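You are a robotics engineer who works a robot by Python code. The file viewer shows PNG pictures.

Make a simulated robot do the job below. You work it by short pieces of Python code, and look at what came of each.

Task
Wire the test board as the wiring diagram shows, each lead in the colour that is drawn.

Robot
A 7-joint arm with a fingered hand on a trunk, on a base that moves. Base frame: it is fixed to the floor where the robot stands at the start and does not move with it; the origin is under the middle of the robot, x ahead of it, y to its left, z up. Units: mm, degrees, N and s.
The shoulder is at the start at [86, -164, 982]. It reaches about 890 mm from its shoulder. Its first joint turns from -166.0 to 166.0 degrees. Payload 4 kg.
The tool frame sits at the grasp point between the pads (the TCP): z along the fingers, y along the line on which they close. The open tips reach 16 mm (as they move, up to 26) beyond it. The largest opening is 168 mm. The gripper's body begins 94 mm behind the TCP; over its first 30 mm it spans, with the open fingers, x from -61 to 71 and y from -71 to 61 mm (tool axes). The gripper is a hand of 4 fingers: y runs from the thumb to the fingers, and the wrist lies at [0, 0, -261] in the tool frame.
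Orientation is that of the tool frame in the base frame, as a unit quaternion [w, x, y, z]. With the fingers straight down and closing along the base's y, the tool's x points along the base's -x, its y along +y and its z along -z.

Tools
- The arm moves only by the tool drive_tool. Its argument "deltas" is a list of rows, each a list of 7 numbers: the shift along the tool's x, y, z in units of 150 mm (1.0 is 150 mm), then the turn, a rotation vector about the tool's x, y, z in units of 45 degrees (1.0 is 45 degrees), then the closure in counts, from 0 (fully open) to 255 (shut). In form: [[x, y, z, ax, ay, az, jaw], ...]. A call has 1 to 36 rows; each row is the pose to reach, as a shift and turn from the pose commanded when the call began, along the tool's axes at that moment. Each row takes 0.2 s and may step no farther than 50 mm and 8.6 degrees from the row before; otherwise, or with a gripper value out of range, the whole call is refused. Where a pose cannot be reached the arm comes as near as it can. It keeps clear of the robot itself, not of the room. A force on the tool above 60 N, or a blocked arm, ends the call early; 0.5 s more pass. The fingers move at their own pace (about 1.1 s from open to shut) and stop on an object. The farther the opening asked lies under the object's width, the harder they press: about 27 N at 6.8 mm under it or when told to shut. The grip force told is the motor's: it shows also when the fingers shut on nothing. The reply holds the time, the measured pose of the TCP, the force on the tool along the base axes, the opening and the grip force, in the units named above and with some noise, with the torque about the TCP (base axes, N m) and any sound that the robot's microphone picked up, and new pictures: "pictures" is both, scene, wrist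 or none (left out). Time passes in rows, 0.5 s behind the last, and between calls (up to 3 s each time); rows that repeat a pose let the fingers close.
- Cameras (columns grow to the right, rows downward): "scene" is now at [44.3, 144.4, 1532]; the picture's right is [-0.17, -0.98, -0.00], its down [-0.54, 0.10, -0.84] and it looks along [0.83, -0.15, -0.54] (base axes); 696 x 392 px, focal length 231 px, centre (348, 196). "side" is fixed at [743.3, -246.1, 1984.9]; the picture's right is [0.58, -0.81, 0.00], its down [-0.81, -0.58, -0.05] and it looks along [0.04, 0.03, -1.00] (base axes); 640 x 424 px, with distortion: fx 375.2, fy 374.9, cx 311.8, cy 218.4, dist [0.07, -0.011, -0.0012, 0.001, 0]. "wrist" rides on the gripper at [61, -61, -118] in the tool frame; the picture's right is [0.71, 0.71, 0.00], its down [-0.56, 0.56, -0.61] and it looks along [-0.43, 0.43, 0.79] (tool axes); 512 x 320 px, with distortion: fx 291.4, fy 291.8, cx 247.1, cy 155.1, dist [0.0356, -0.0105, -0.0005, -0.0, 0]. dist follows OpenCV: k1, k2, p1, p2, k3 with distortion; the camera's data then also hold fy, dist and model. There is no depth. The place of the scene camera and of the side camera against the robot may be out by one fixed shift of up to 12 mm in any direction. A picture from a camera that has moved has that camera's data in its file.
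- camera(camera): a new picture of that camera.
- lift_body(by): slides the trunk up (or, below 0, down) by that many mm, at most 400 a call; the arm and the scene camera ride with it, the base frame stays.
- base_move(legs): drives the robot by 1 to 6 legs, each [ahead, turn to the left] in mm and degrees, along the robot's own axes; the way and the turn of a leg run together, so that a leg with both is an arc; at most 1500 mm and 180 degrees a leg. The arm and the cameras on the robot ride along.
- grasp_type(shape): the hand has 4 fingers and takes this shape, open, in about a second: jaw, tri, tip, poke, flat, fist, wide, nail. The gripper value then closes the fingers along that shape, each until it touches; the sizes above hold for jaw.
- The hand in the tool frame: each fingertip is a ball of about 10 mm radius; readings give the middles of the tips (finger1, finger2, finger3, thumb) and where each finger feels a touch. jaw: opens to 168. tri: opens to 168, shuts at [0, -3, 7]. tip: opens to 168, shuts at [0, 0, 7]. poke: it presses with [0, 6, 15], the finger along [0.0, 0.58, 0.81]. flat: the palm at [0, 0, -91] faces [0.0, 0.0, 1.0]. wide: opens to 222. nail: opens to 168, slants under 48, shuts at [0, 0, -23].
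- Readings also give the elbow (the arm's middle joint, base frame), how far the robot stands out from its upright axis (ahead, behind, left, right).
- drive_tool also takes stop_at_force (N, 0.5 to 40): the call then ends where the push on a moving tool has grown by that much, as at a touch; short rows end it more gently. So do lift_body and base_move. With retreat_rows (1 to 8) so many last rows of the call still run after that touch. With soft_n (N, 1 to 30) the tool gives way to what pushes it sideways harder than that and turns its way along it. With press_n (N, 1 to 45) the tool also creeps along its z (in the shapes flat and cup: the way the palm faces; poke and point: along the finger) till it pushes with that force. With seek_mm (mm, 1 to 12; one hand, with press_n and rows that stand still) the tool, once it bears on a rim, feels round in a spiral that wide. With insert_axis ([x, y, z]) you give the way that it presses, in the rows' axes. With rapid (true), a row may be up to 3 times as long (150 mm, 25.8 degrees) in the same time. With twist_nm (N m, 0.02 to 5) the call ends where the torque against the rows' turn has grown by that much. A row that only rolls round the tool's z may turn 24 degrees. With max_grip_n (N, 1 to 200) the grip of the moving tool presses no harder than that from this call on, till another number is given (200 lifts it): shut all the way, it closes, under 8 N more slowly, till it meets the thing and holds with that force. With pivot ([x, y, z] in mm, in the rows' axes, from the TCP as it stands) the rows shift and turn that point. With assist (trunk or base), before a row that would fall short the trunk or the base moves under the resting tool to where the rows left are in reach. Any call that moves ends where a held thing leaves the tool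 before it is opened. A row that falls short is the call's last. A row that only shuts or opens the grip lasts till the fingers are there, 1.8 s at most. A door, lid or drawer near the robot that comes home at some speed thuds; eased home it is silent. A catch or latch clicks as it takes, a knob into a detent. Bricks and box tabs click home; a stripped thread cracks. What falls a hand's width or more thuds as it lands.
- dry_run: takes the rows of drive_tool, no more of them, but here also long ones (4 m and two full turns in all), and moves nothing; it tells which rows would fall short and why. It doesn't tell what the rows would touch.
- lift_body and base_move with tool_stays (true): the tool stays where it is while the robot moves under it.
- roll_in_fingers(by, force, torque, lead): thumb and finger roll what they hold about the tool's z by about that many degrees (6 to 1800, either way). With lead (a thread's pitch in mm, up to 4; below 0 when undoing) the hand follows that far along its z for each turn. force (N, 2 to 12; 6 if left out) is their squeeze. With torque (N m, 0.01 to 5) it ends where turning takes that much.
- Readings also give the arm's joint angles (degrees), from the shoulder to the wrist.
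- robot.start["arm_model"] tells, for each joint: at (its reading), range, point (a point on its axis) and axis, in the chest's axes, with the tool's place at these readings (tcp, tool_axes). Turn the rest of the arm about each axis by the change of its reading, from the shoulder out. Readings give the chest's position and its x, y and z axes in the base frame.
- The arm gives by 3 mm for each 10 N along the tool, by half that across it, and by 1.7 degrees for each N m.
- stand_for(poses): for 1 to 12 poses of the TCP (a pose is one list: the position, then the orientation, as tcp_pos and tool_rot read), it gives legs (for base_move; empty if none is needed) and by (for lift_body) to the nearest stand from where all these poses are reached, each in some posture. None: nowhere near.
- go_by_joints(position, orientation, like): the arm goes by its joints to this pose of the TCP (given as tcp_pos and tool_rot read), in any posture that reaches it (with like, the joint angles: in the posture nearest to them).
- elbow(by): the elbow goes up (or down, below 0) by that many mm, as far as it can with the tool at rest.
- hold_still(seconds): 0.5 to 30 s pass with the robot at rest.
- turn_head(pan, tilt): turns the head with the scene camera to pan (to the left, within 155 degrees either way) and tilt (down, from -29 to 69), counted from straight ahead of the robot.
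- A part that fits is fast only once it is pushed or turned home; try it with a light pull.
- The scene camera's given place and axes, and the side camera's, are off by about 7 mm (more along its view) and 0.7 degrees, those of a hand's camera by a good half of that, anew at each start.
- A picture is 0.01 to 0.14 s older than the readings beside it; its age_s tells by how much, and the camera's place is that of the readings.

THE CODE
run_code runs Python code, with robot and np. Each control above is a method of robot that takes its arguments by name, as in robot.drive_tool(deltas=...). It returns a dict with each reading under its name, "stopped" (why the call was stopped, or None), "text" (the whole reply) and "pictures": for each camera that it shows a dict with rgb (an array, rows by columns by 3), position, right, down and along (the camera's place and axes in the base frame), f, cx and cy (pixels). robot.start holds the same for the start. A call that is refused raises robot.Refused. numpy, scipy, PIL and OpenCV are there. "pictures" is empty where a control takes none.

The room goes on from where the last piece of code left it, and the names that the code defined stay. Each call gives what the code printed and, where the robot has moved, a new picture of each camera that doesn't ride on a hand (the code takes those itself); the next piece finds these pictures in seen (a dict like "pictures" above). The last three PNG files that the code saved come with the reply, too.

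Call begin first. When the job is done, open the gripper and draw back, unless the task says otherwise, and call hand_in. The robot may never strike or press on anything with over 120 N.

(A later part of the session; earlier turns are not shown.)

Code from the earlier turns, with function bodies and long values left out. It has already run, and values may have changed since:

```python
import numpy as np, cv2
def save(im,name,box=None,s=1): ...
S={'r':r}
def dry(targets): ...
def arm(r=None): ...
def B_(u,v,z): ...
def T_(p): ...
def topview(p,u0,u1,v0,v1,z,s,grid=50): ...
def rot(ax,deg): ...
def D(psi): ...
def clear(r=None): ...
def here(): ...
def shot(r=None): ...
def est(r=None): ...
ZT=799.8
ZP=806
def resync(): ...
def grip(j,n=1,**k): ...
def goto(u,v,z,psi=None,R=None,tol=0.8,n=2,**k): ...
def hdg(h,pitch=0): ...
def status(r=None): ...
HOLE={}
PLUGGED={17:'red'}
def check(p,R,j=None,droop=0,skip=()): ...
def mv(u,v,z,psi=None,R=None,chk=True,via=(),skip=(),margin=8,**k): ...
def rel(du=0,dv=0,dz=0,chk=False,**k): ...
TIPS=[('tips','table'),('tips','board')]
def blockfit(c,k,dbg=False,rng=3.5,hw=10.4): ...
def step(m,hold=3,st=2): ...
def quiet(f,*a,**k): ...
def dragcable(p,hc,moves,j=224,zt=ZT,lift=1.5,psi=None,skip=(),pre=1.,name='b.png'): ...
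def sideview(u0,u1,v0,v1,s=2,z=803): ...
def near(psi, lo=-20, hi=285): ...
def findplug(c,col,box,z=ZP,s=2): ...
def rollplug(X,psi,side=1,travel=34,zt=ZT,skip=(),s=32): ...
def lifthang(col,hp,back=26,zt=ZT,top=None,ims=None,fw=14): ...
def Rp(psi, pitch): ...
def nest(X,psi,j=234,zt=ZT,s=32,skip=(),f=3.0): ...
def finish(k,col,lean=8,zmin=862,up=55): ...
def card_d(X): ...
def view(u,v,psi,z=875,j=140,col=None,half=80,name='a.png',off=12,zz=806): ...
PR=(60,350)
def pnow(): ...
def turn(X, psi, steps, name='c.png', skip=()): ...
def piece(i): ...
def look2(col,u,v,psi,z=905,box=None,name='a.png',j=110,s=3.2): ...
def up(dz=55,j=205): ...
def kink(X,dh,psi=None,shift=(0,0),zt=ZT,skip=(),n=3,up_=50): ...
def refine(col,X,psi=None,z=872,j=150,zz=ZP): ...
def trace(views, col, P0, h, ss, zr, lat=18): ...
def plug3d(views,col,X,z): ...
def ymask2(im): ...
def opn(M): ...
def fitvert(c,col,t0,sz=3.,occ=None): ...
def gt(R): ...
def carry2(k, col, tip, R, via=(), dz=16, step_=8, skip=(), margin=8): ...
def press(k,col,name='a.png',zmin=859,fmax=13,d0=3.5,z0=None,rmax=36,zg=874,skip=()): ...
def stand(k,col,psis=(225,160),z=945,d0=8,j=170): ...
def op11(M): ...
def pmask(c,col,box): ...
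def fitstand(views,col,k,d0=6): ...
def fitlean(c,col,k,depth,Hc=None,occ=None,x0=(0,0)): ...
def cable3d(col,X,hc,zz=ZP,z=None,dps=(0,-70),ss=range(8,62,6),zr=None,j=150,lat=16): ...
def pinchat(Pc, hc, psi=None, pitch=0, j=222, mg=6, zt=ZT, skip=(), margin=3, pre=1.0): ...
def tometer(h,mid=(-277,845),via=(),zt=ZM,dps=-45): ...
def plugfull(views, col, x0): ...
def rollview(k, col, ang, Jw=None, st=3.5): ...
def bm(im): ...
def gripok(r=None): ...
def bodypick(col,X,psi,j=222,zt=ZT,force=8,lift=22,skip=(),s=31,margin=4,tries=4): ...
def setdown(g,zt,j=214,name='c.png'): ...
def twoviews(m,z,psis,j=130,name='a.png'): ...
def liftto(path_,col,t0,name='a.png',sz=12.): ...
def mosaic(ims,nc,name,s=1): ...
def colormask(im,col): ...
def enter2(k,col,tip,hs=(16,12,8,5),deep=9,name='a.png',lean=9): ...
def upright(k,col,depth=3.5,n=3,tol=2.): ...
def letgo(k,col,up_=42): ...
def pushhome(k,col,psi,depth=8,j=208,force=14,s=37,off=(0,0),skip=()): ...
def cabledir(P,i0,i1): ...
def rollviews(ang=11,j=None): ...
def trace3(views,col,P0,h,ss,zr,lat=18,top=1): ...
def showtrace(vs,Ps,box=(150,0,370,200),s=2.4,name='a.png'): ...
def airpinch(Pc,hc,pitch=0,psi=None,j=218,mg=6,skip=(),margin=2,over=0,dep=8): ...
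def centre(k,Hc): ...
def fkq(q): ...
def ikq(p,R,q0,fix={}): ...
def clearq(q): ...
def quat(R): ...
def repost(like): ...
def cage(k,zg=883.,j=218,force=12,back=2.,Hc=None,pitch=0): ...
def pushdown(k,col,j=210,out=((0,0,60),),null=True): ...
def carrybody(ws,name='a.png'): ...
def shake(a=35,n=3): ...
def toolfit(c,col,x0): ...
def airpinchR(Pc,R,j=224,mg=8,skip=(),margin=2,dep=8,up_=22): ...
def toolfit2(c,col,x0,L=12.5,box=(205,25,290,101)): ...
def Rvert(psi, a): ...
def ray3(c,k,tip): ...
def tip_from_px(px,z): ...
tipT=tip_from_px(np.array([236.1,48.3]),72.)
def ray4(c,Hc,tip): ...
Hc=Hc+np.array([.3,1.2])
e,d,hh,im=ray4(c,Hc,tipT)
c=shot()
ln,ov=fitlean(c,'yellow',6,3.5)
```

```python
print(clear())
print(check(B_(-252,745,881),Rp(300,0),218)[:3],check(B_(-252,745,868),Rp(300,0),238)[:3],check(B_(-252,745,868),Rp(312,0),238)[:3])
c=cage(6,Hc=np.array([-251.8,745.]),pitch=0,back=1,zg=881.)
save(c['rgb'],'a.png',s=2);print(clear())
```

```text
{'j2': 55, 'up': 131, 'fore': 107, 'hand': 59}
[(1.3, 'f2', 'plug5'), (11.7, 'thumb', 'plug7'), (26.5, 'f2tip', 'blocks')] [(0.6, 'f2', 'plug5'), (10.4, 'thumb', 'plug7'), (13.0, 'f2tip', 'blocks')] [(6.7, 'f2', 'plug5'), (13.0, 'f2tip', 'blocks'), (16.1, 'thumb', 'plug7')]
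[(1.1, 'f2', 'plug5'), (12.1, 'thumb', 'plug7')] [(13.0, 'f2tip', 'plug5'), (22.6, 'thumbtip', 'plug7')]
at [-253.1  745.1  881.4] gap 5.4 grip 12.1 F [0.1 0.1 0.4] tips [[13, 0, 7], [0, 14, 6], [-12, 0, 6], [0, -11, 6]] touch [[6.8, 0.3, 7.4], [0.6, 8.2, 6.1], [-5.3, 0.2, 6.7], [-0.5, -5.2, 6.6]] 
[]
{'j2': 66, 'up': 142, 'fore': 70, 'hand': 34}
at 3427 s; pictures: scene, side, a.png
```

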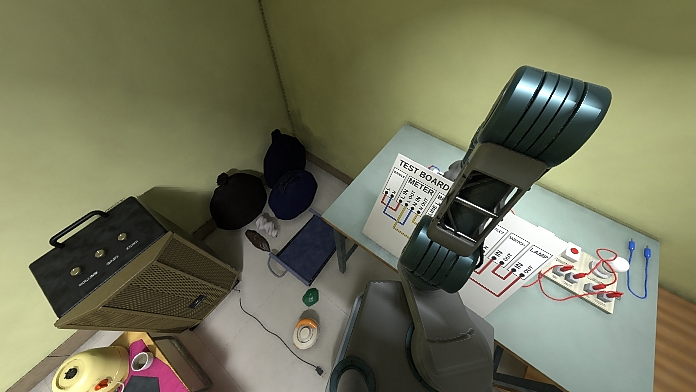

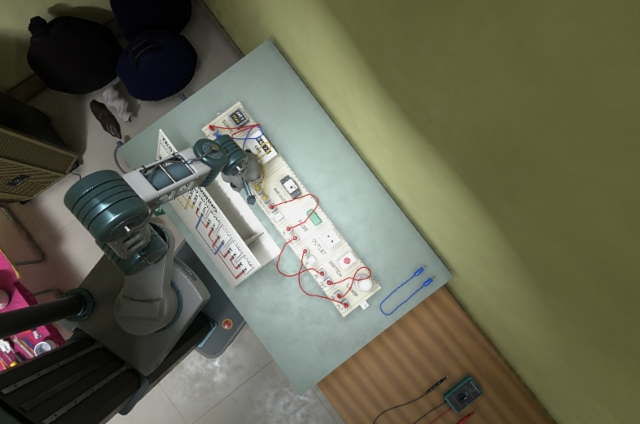

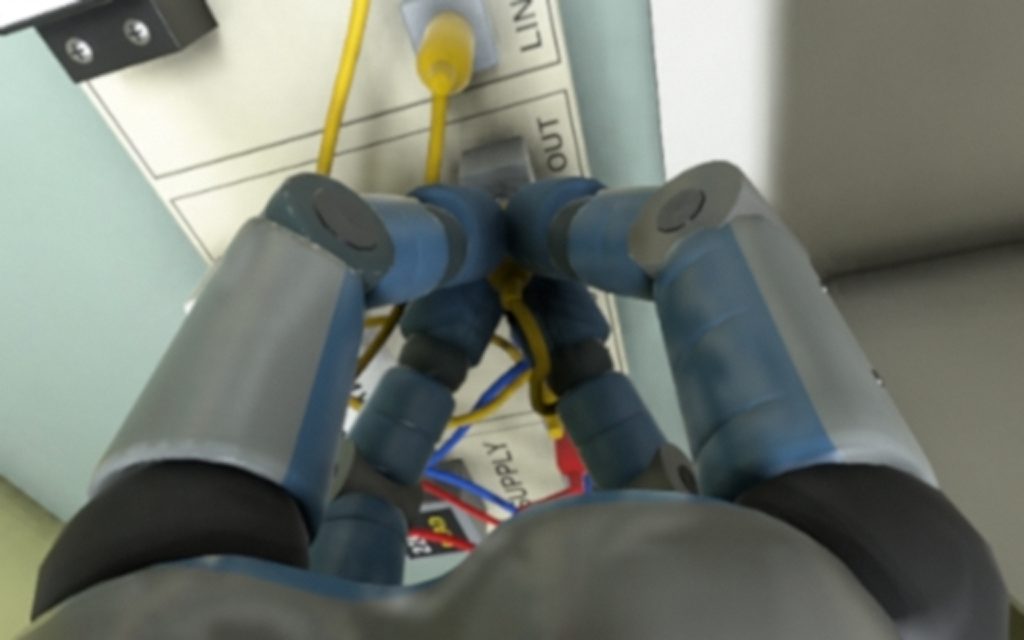

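```python
grip(255,2,max_grip_n=14)
p=here();r=mv(*p,R=Rp(310,0),step=3,ang=3,margin=0,hold=2,chk=False);status();print(clear(),S['r']['joints'] if 'joints' in S['r'] else list(S['r'].keys()))
ok=pushdown(6,'yellow',j=212);print(ok,clear())
```

```text
at [-253.2  745.1  881. ] gap 4.8 grip 14.0 F [0.2 0.5 0.7] tips [[13, 0, 7], [0, 14, 6], [-12, 0, 6], [0, -11, 6]] touch [[7.1, 0.3, 7.3], [0.2, 8.0, 6.5], [-5.0, -0.1, 6.4], [0.3, -5.2, 7.0]] 
{'j2': 63, 'up': 139, 'fore': 70, 'hand': 34} ['stopped', 'text', 'time_s', 'tcp_pos', 'tool_rot', 'force', 'mean force', 'wrist_torque', 'finger_gap', 'grip_force', 'shape', 'fingertips', 'touch', 'joint angles', 'elbow', "joints allow a turn about the tool's z of", 'trunk travel left (down, up)', 'robot x, y, heading', 'stands out', 'chest position', 'chest axes', 'head pan, tilt', 'pictures']
z880 F0,-0,3.6 | z878 F0,0,2.7 | z876 F0,1,5.8 | z875 F-0,-0,6.2 | z874 F-0,1,8.5 | z871 F0,1,8.0 SNAP | z870 F-0,-0,9.7 | z870 F1,-0,15.2
up at [-252.8  745.2  930.5] None
True {'j2': 63, 'up': 139, 'fore': 106, 'hand': 34}
at 3441 s; pictures: scene, side, c.png
```

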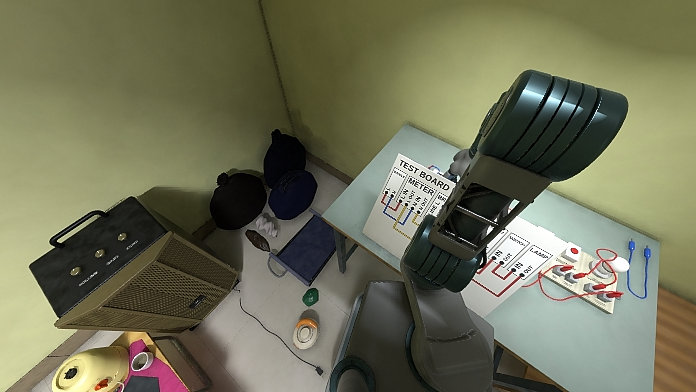

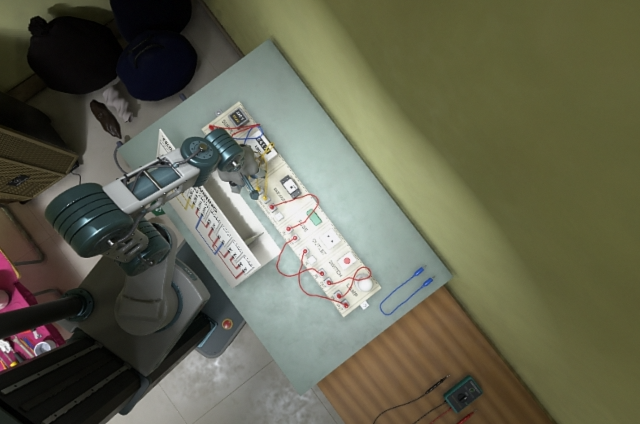

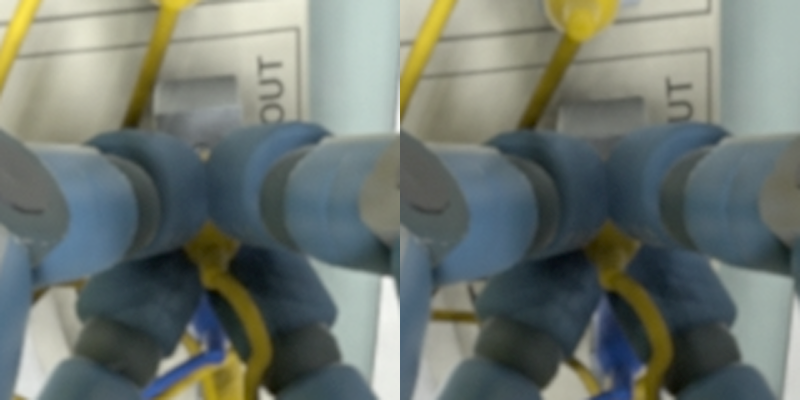

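```python
r=rel(dz=20,step=5,hold=1)
x=stand(6,'yellow',psis=(310,280),z=950,d0=14);print(x)
save(S['vs'][0]['rgb'],'a.png',s=2);print(S['r']['joint angles'],clear())
```

```text
socket 6 lean at top u,v; depth; shift [ 0.  -0.3 14.5  0.2  0.3] 12.9
[ 0.  -0.3 14.5  0.2  0.3]
[-34.2, 46.3, 7.0, 121.0, 0.0, 52.2, -95.0] {'j2': 73, 'up': 149, 'fore': 123, 'hand': 38}
at 3445 s; pictures: scene, side, b.png, a.png
```

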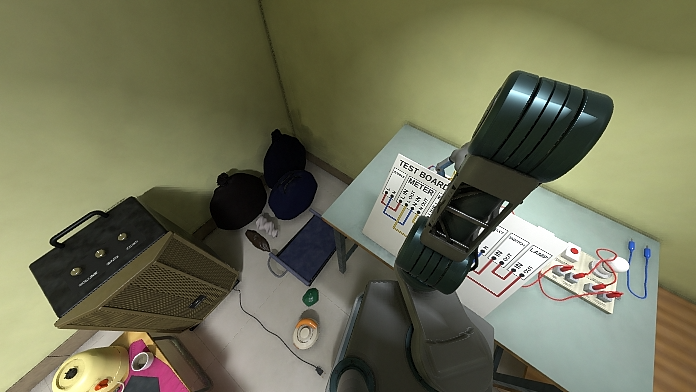

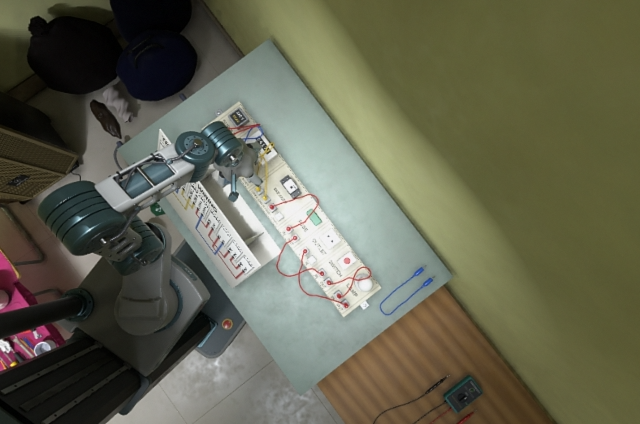

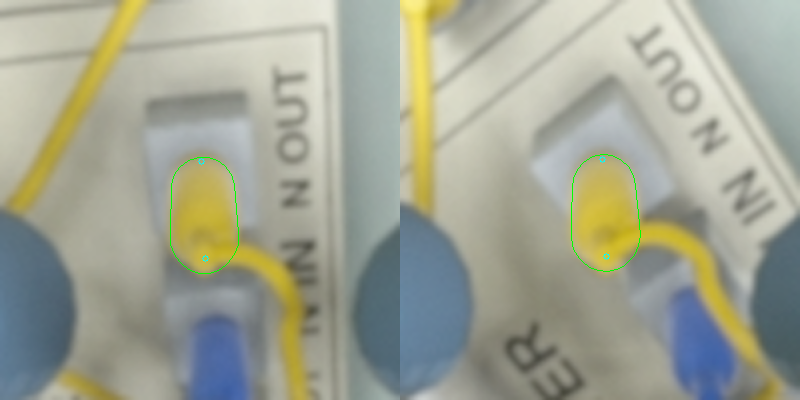

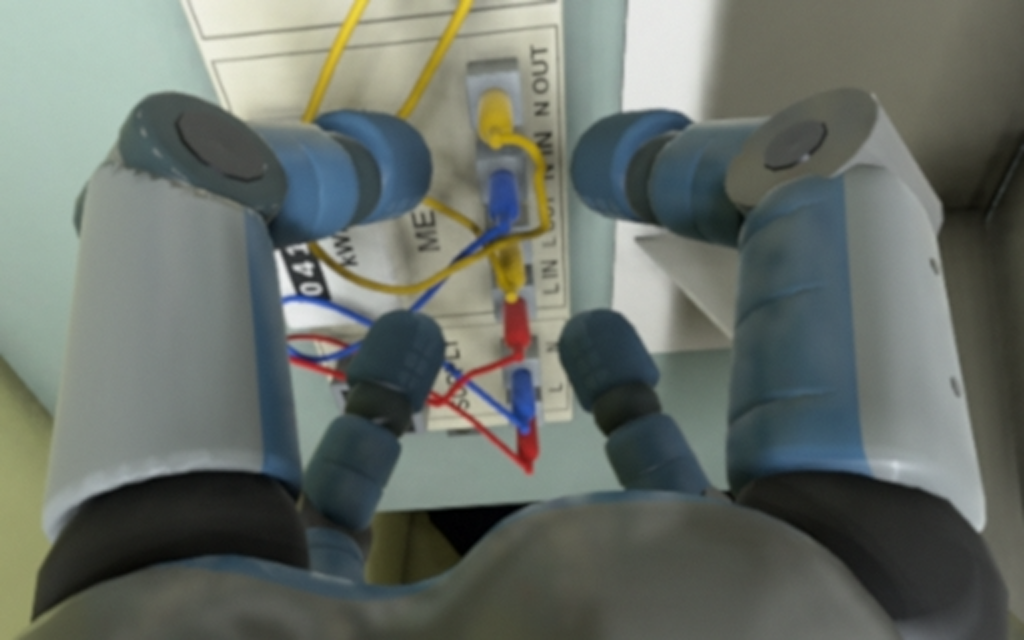

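```python
im=sideview(-300,400,600,1080,2);save(im,'a.png') if im is not None else None
```

```text
at 3445 s; pictures: a.png
```

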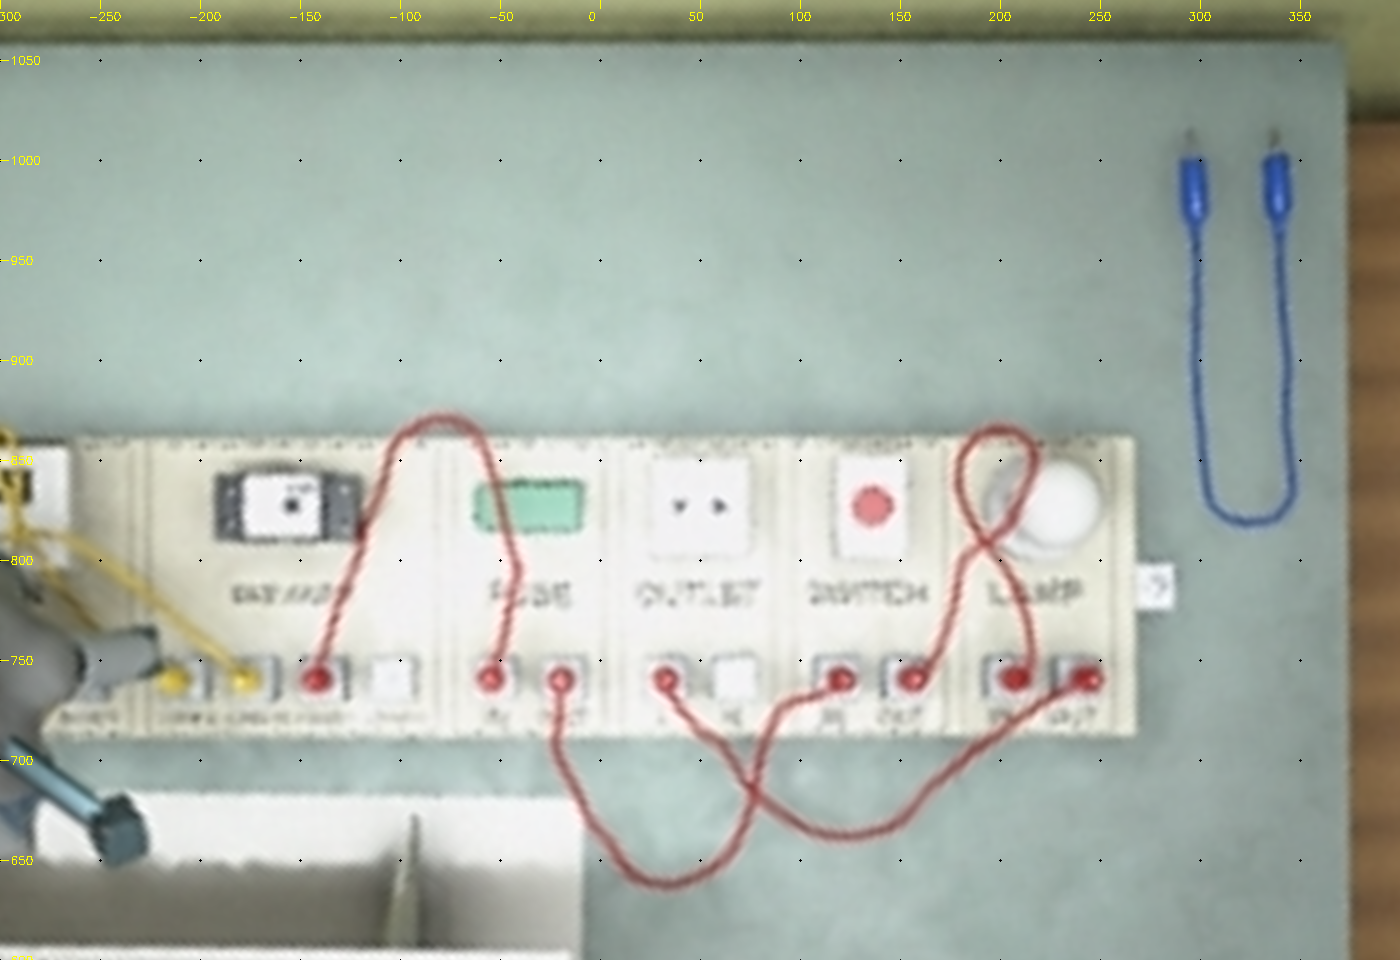

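```python
print(PR,T_(arm()[0]).round())
for ps in (45,135,225,315):
    print(ps,check(B_(295,988,812),D(ps),222)[:2])
r=mv(-240,790,1010,260,j=200,step=20);print(r['joint angles'],clear())
for ps in (225,45):
  print(dry([(B_(0,860,1010),D(225)),(B_(200,930,1010),D((225+ps)/2)),(B_(295,985,920),D(ps)),(B_(295,985,812),D(ps))]))
```

```text
(60, 350) [[-102.  331.  942.]
 [-232.  435. 1022.]
 [-232.  435. 1102.]
 [-238.  503. 1358.]
 [-254.  691. 1256.]
 [-259.  750. 1210.]
 [-259.  749. 1140.]
 [-259.  749.  949.]]
45 [(-36.5, 'cam', 'wall'), (-4.8, 'f2tip', 'table')]
135 [(-4.8, 'f2tip', 'table'), (13.4, 'palm', 'wall')]
225 [(-4.8, 'f2tip', 'table'), (13.4, 'palm', 'wall')]
315 [(-4.8, 'f2tip', 'table'), (13.4, 'palm', 'wall')]
[-30.7, 45.1, 7.6, 106.8, 0.1, 65.6, -77.6] {'j2': 66, 'up': 142, 'fore': 185, 'hand': 83}
would fall short: row 3, 4 (row 3: the arm can't take that pose from this posture; short by 93.0 mm and 0.0 degrees; no clear posture reaches the last pose from here; it does with the base 100.0 mm ahead and 0.0 to the left; it does with the tool turned by [-4.0, -14.0, 0.0] degrees about the base axes; with assist the robot looks for a place from which the rows are in reach)
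fingertips at the last pose, as now bent (base frame): [[841.0, -550.0, 805.0], [878.0, -562.0, 805.0], [867.0, -599.0, 804.0], [829.0, -588.0, 805.0]]
would fall short: row 3, 4 (row 3: the arm can't take that pose from this posture; short by 87.0 mm and 164.0 degrees; no clear posture reaches the last pose from here; it does with the base 100.0 mm ahead and 0.0 to the left; it does with the tool turned by [-4.0, -14.0, 0.0] degrees about the base axes; with assist the robot looks for a place from which the rows are in reach)
fingertips at the last pose, as now bent (base frame): [[867.0, -599.0, 805.0], [830.0, -587.0, 805.0], [841.0, -550.0, 804.0], [879.0, -562.0, 805.0]]
at 3446 s; pictures: scene, side
```

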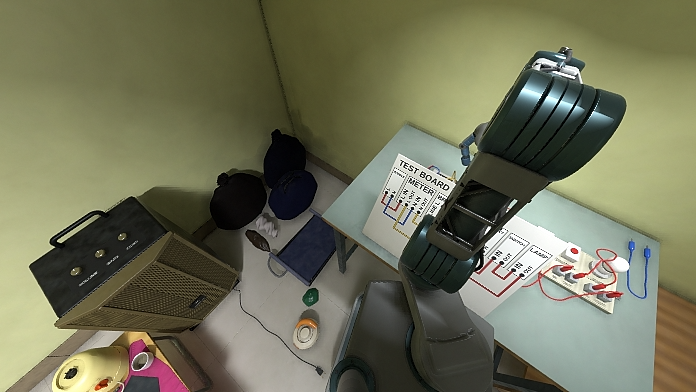

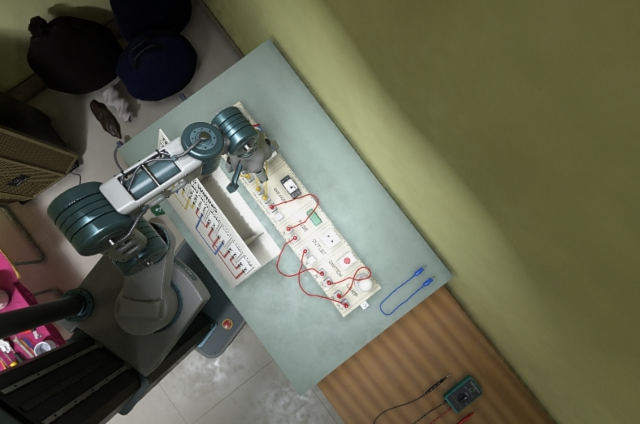

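```python
def Rt(psi,t,h=0): return rot(hdg(h),t)@D(psi)
for ps in (45,135,315):
  for t in (8,14):
    print(ps,t,[check(B_(u,v,817.5),Rt(ps,t),255,0,TIPS)[0] for u,v in [(299,895),(285,912),(250,925),(216,930),(170,935),(120,935),(0,935)]])
for t in (8,14):
  print(dry([(B_(0,860,1010),D(290)),(B_(200,860,1000),Rt(315,t)),(B_(299,895,900),Rt(315,t)),(B_(299,895,817),Rt(315,t)),(B_(280,915,817),Rt(315,t)),(B_(216,930,817),Rt(315,t))])[:200])
print(ZT,ZP,TIPS)
```

```text
45 8 [(7.7, 'f2', 'table'), (7.7, 'f2', 'table'), (7.7, 'f2', 'table'), (7.7, 'f2', 'table'), (7.7, 'f2', 'table'), (7.7, 'f2', 'table'), (7.7, 'f2', 'table')]
45 14 [(6.6, 'f2', 'table'), (6.6, 'f2', 'table'), (6.6, 'f2', 'table'), (6.6, 'f2', 'table'), (6.6, 'f2', 'table'), (6.6, 'f2', 'table'), (6.6, 'f2', 'table')]
135 8 [(7.7, 'thumb', 'table'), (7.7, 'thumb', 'table'), (7.7, 'thumb', 'table'), (7.7, 'thumb', 'table'), (7.7, 'thumb', 'table'), (7.7, 'thumb', 'table'), (7.7, 'thumb', 'table')]
135 14 [(6.6, 'thumb', 'table'), (6.6, 'thumb', 'table'), (6.6, 'thumb', 'table'), (6.6, 'thumb', 'table'), (6.6, 'thumb', 'table'), (6.6, 'thumb', 'table'), (6.6, 'thumb', 'table')]
315 8 [(7.7, 'f2', 'table'), (7.7, 'f2', 'table'), (7.7, 'f2', 'table'), (7.7, 'f2', 'table'), (7.7, 'f2', 'table'), (7.7, 'f2', 'table'), (7.7, 'f2', 'table')]
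315 14 [(6.6, 'f2', 'table'), (6.6, 'f2', 'table'), (6.6, 'f2', 'table'), (6.6, 'f2', 'table'), (6.6, 'f2', 'table'), (6.6, 'f2', 'table'), (6.6, 'f2', 'table')]
every row is in reach
fingertips at the last pose, as now bent (base frame): [[801.0, -496.0, 807.0], [813.0, -460.0, 807.0], [851.0, -470.0, 812.0], [839.0, -508.0, 813.0]]
every row is in reach
fingertips at the last pose, as now bent (base frame): [[802.0, -497.0, 806.0], [814.0, -460.0, 806.0], [851.0, -470.0, 814.0], [839.0, -508.0, 815.0]]
799.8 806 [('tips', 'table'), ('tips', 'board')]
at 3446 s; pictures: scene, side
```

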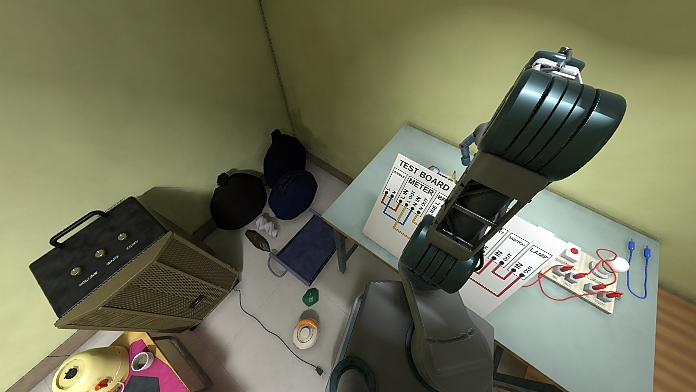

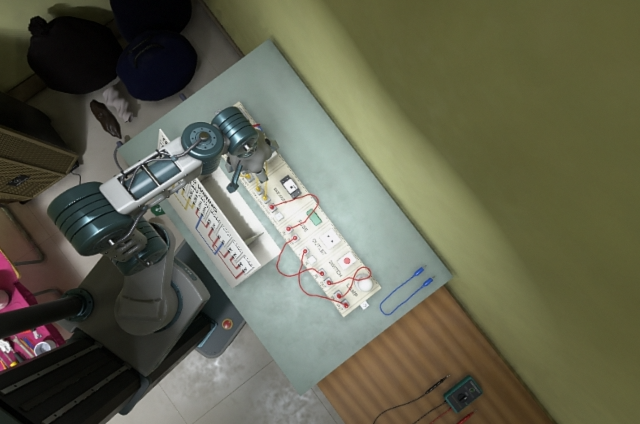

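```python
for ps in (45,135,315):
  print(ps,[check(B_(u,v,817.5),Rt(ps,11),255,0,[('*','table')])[0] for u,v in [(299,895),(285,912),(250,925),(216,930),(170,935),(120,935),(0,935)]])
r=mv(-100,850,1020,270,j=180,step=20);print(r['joint angles'],clear())
r=mv(100,880,1010,R=Rt(280,5),step=20);print(r['joint angles'],clear())
r=mv(290,900,970,R=Rt(280,12),step=20,hold=2,pictures='wrist');print(r['joint angles'],clear());c1=shot(r)
mosaic([c1['rgb']],1,'a.png',2)
```

```text
45 [(9.8, 'f3', 'board'), (16.0, 'f3', 'lamp'), (13.0, 'f3', 'lamp'), (13.7, 'palm', 'lamp'), (24.1, 'f2', 'lamp'), (27.1, 'f2', 'switch'), (28.5, 'f2', 'outlet')]
135 [(9.8, 'thumb', 'board'), (16.0, 'thumb', 'lamp'), (13.0, 'thumb', 'lamp'), (13.7, 'palm', 'lamp'), (24.1, 'f3', 'lamp'), (27.1, 'f3', 'switch'), (28.5, 'f3', 'outlet')]
315 [(9.8, 'f2', 'board'), (16.0, 'f2', 'lamp'), (13.0, 'f2', 'lamp'), (13.7, 'palm', 'lamp'), (24.1, 'f1', 'lamp'), (27.1, 'f1', 'switch'), (28.5, 'f1', 'outlet')]
[-12.4, 41.7, 15.3, 95.1, 0.1, 69.9, -102.3] {'j2': 37, 'up': 113, 'fore': 202, 'hand': 145}
[7.2, 43.6, 25.8, 81.9, -7.4, 67.9, -126.8] {'j2': 20, 'up': 96, 'fore': 191, 'hand': 189}
[32.2, 32.4, 47.0, 55.8, -22.5, 67.4, -126.1] {'j2': 23, 'up': 83, 'fore': 164, 'hand': 313}
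at 3453 s; pictures: scene, side, a.png
```

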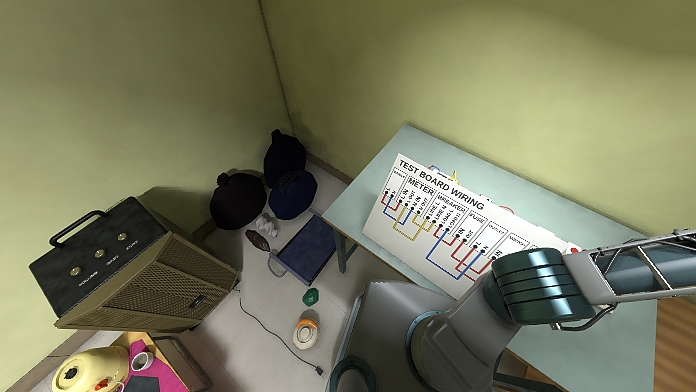

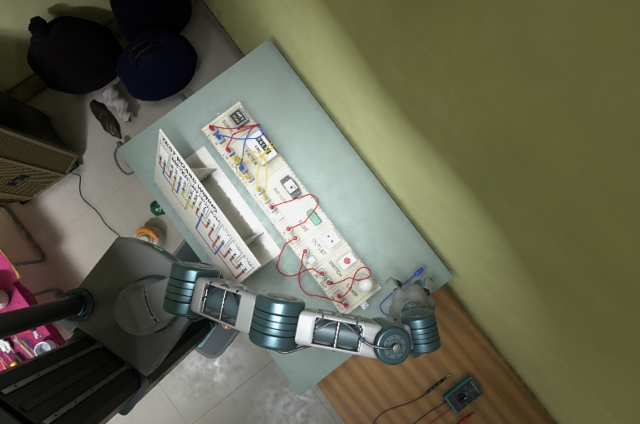

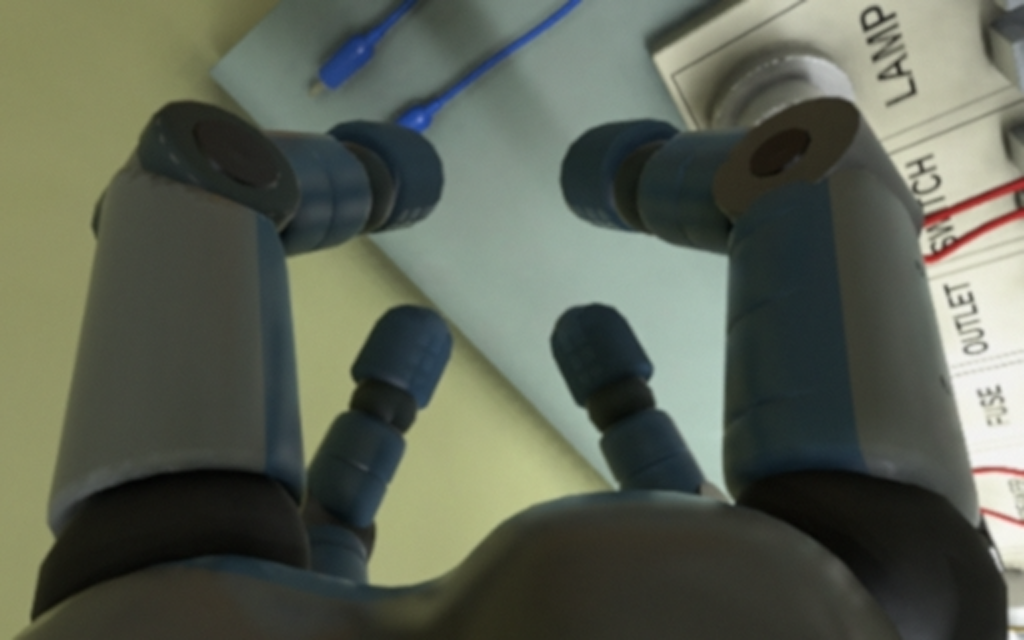

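```python
r=mv(300,900,890,R=Rt(312,11),j=200,step=12,hold=2,pictures='wrist');print(r['joint angles'],clear());c1=shot(r)
save(topview(c1,240,380,820,1030,802,4,20),'b.png');mosaic([c1['rgb']],1,'a.png',2)
```

```text
[28.5, 37.0, 56.0, 55.8, -16.5, 60.2, -165.6] {'j2': 21, 'up': 67, 'fore': 138, 'hand': 314}
at 3455 s; pictures: scene, side, b.png, a.png
```

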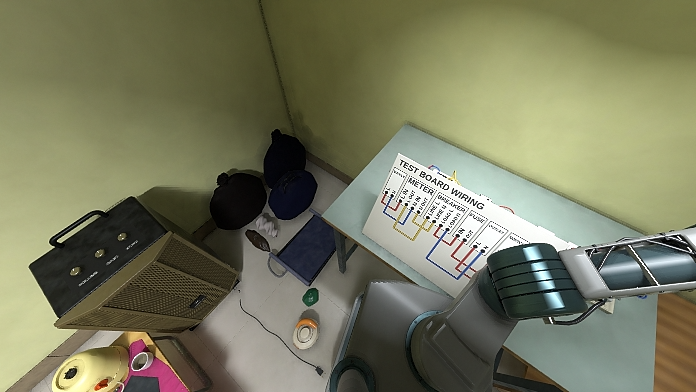

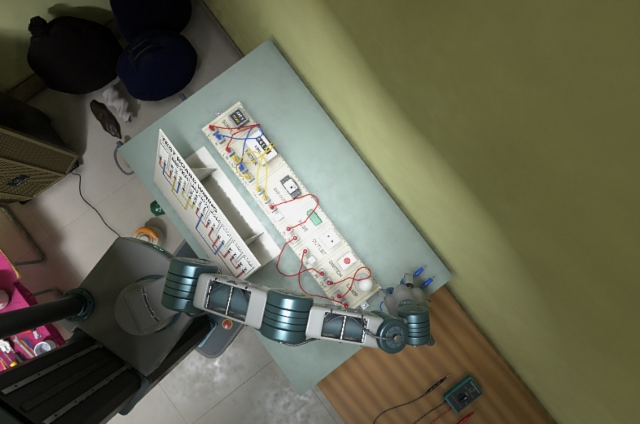

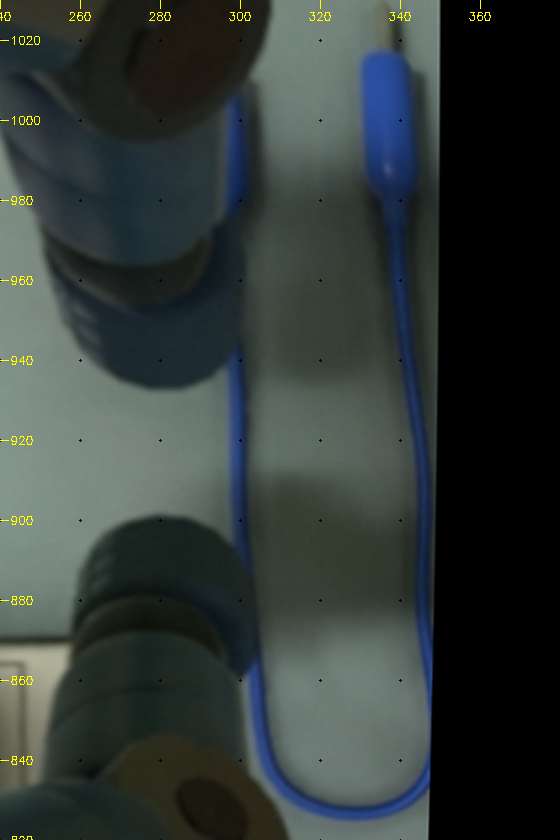

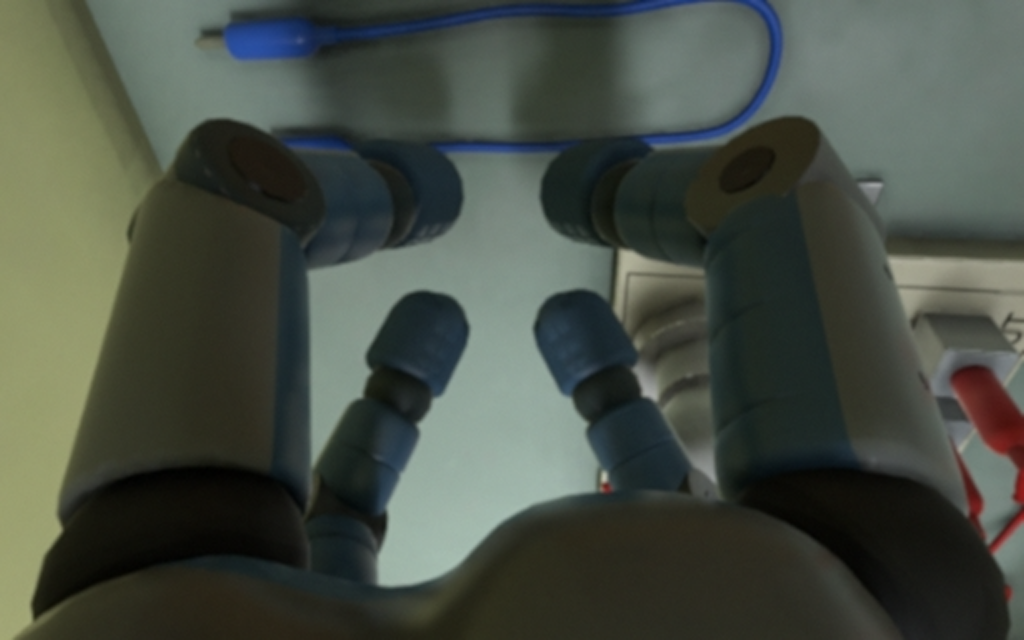

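```python
R=Rt(308,11);sk=TIPS
print(dry([(B_(299.5,910,835),R),(B_(299.5,910,818),R),(B_(275,930,818),R),(B_(216,942,818),R)])[:100])
r=goto(299.5,910,836,R=R,j=224,step=8,hold=1,skip=sk,tol=.8,margin=3);print(r['joint angles'],clear())
r=quiet(mv,299.5,910,814,chk=False,step=3,stop_at_force=2,pictures='wrist');ims=[shot(r)['rgb']];print(est(),r['stopped'],r['joint angles'])
assert est()[2]<824
rel(dz=-1);r=grip(255,7,max_grip_n=200);resync();status()
for i in range(6):
    r=quiet(rel,dz=1.5,hold=1)
    if T_(r['force'])[2]<2:break
resync();rel(dz=.8);status()
for w in [(278,930),(216,942)]:
    r=mv(w[0],w[1],here()[2],step=6,skip=sk,margin=3,pictures='wrist',hold=1);ims.append(shot(r)['rgb']);print(est(),T_(r['force']),r['joint angles'],clear())
mosaic(ims,3,'b.png',1);save(sideview(-200,400,780,1080,2),'a.png')
```

```text
every row is in reach
fingertips at the last pose, as now bent (base frame): [[813.0, -497.0, 806.0]
[29.0, 35.3, 62.4, 54.7, -13.9, 54.6, -163.6] {'j2': 21, 'up': 56, 'fore': 123, 'hand': 312}
[299.6 909.6 820.6] stopped in row 7: the force on the tool changed by as much as was asked; the commanded pose now lies on the row's line, as far along as the tool got [29.2, 34.8, 64.3, 54.3, -13.3, 53.2, -164.0]
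at [299.2 908.7 820.6] gap 0.4 grip 27.3 F [ 0.2 -0.3  0.6] tips [[9, 0, 8], [0, 10, 7], [-9, 0, 7], [0, -8, 8]] touch None 
at [299.8 909.  822.2] gap 0.4 grip 27.3 F [0.6 0.1 0.5] tips [[9, 0, 8], [0, 10, 7], [-9, 0, 7], [0, -8, 8]] touch None 
[278.7 930.8 822.4] [ 1.  -0.1  1.4] [28.4, 32.5, 64.7, 53.1, -12.7, 53.6, -161.3] {'j2': 21, 'up': 46, 'fore': 111, 'hand': 308}
[216.4 941.8 822.6] [0.4 1.2 0.8] [20.0, 36.8, 59.2, 63.7, -10.4, 48.2, -159.7] {'j2': 18, 'up': 48, 'fore': 106, 'hand': 270}
at 3469 s; pictures: scene, side, b.png, a.png
```

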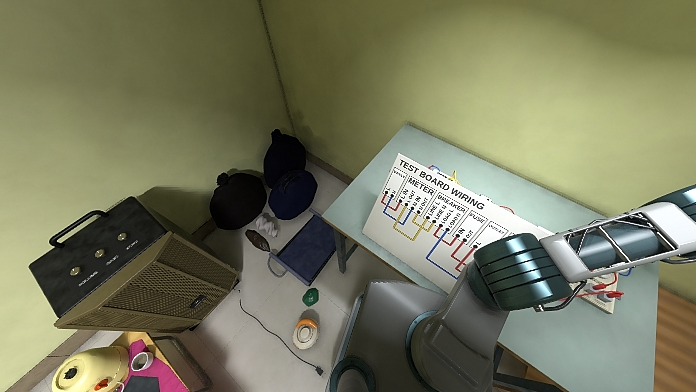

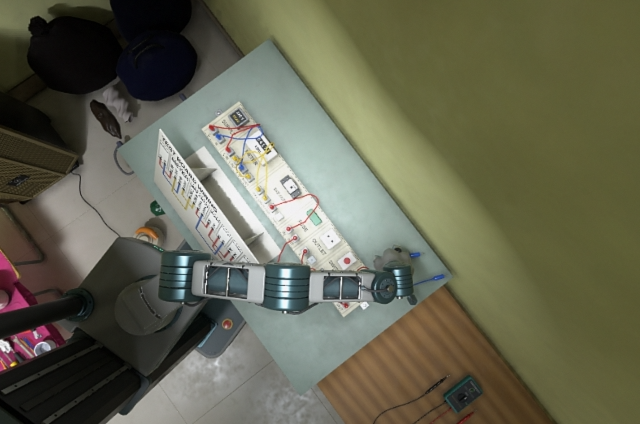

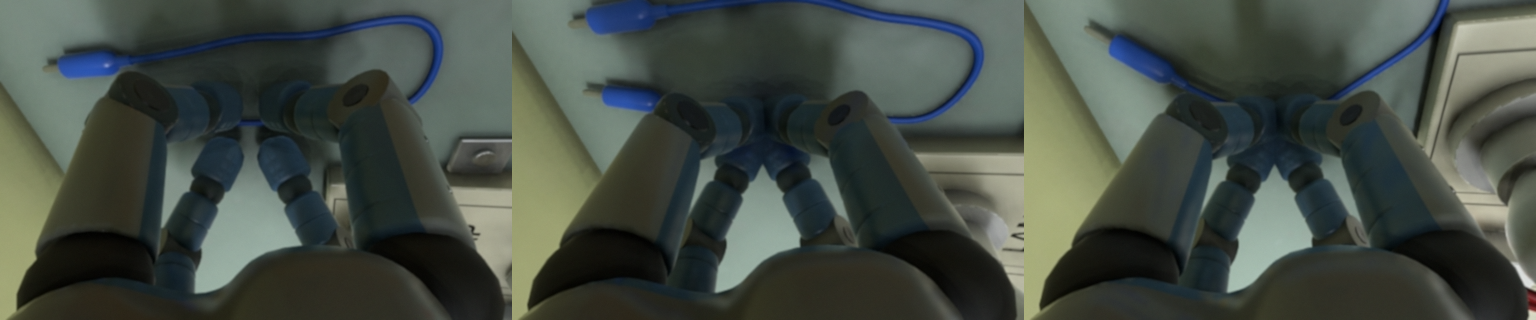

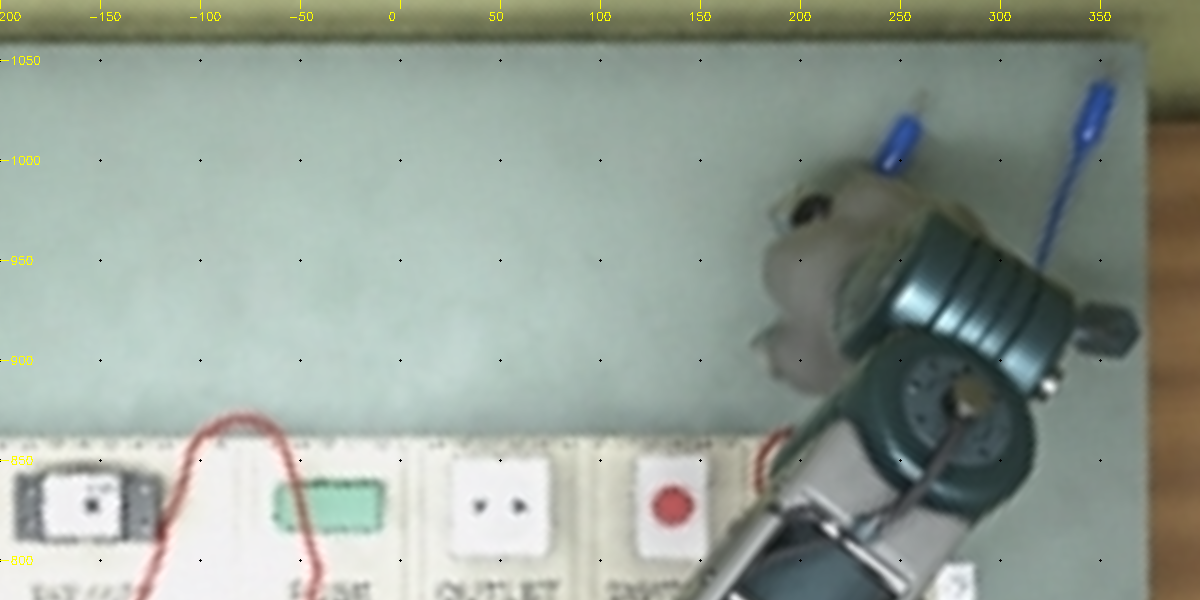

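```python
ims=[]
for w in [(185,936),(150,930),(110,928)]:
    r=mv(w[0],w[1],here()[2],step=6,skip=sk,margin=3,pictures='wrist',hold=1);print(est(),T_(r['force']),r['joint angles'],clear())
    p=robot.camera(camera='side')['pictures']['side'];ims.append(topview(p,50,400,820,1080,803,1.5,50))
    m=colormask(topview(p,358,400,820,1080,803,1.5,0),'blue')
    if (m>.5).sum()>25: print('near edge');break
mosaic(ims,3,'a.png')
```

```text
[185.1 937.2 822.2] [2.4 0.4 2.5] [15.4, 39.9, 55.6, 70.9, -9.4, 44.5, -159.5] {'j2': 18, 'up': 56, 'fore': 109, 'hand': 245}
[148.9 930.6 822.2] [ 0.8 -0.2  1.3] [10.8, 42.6, 51.7, 78.3, -8.5, 40.9, -158.5] {'j2': 19, 'up': 63, 'fore': 110, 'hand': 219}
[110.1 928.9 822.7] [-0.1  0.5  1.8] [6.6, 44.0, 48.7, 84.1, -7.6, 37.9, -156.6] {'j2': 20, 'up': 68, 'fore': 110, 'hand': 197}
at 3475 s; pictures: scene, side, a.png
```

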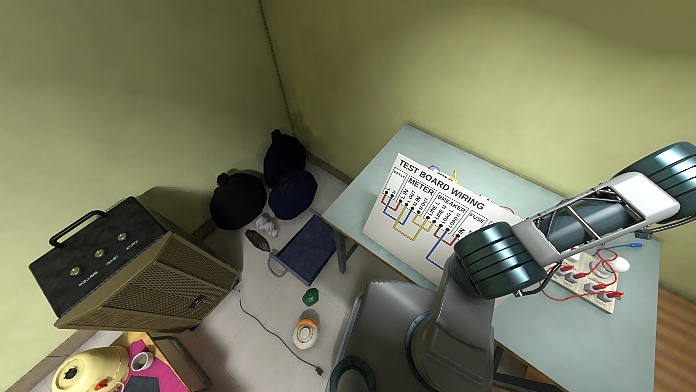

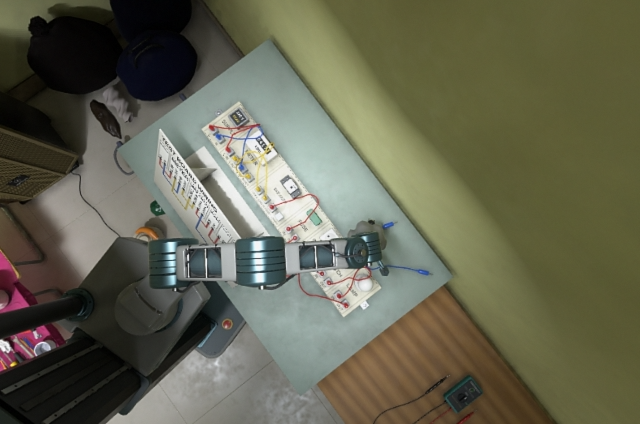

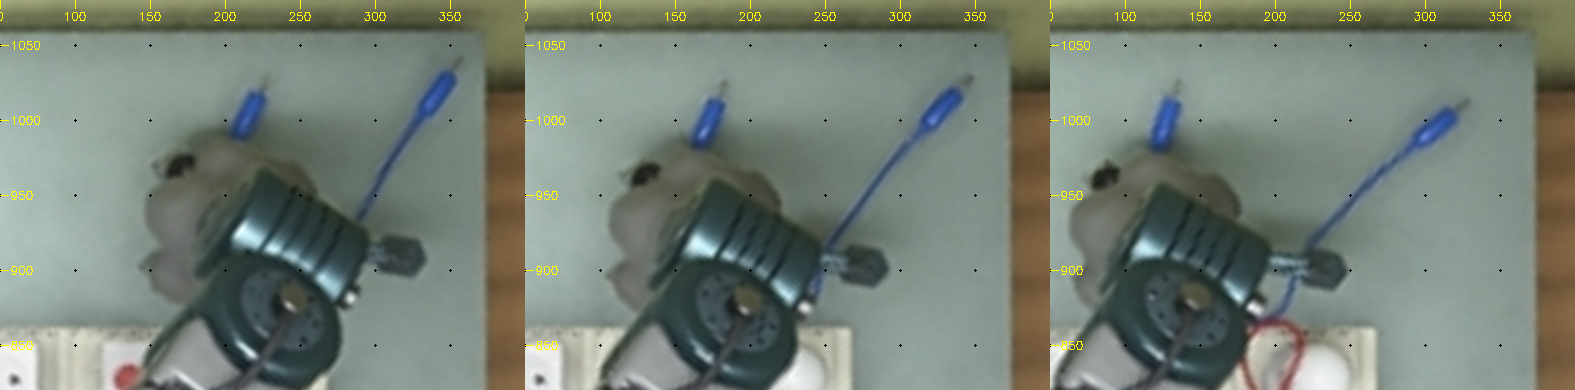

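```python
r=mv(70,926,here()[2],step=6,skip=sk,margin=3)
grip(215,3,max_grip_n=200);resync();rel(dz=45,step=8)
r=mv(68,925,905,270,j=170,step=12,ang=6);r=mv(70,920,900,225,j=150,step=12,ang=6,hold=2,pictures='wrist');c1=shot(r);print(r['joint angles'],clear())
save(topview(c1,0,300,850,1050,802,3,20),'b.png');save(sideview(-200,400,780,1080,2),'a.png')
```

```text
[-1.5, 46.1, 45.4, 72.0, -0.1, 62.4, -72.1] {'j2': 26, 'up': 76, 'fore': 139, 'hand': 218}
at 3484 s; pictures: scene, side, b.png, a.png
```

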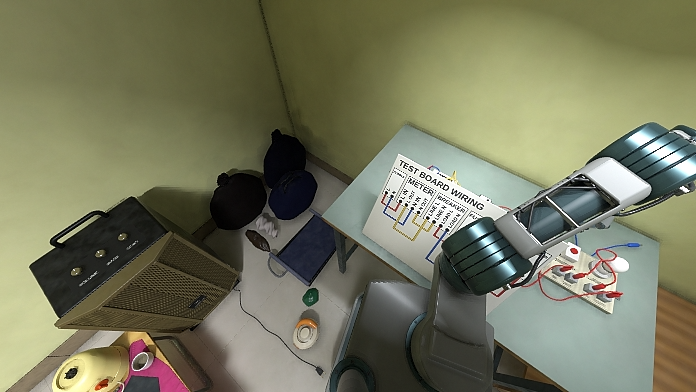

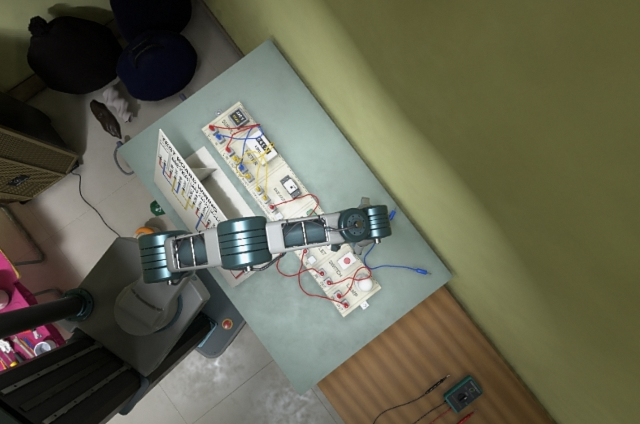

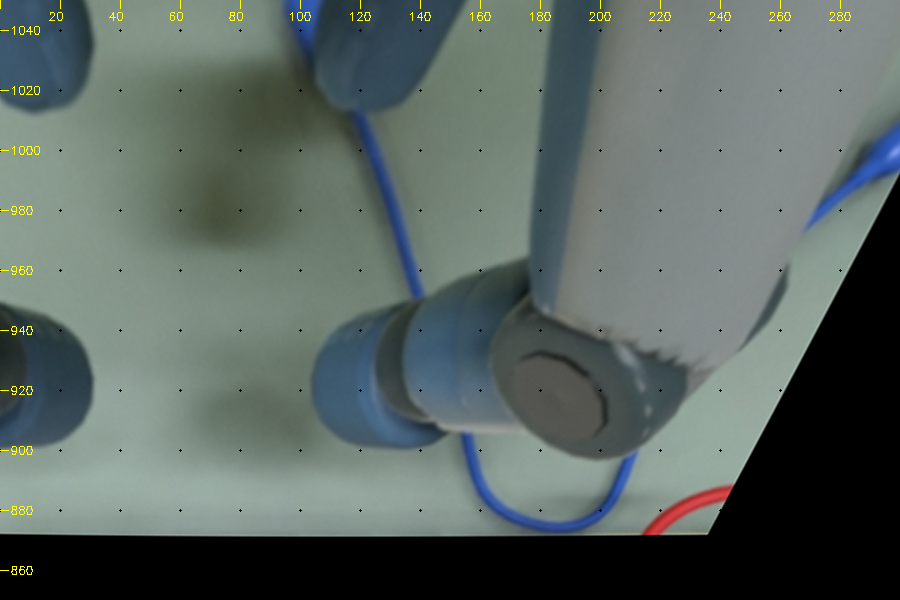

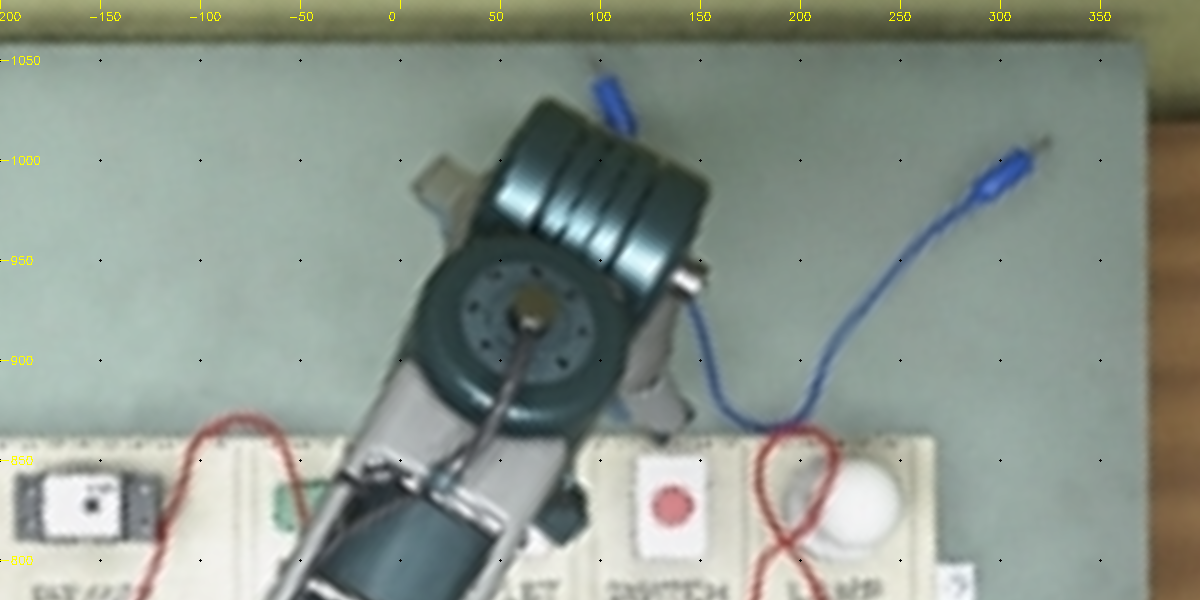

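```python
dragcable((142.5,940),108,[(105,936,None,258),(50,935,None,275),(-20,935,None,290)],psi=243,lift=.5)
status();print(clear());save(sideview(-200,400,780,1080,2),'a.png')
```

```text
at [-19.3 934.4 820.3] gap 0.0 grip 27.3 F [1.8 0.5 1.2] tips [[9, 0, 8], [0, 10, 7], [-9, 0, 6], [0, -9, 7]] touch None 
{'j2': 25, 'up': 63, 'fore': 125, 'hand': 223}
at 3501 s; pictures: scene, side, b.png, a.png
```

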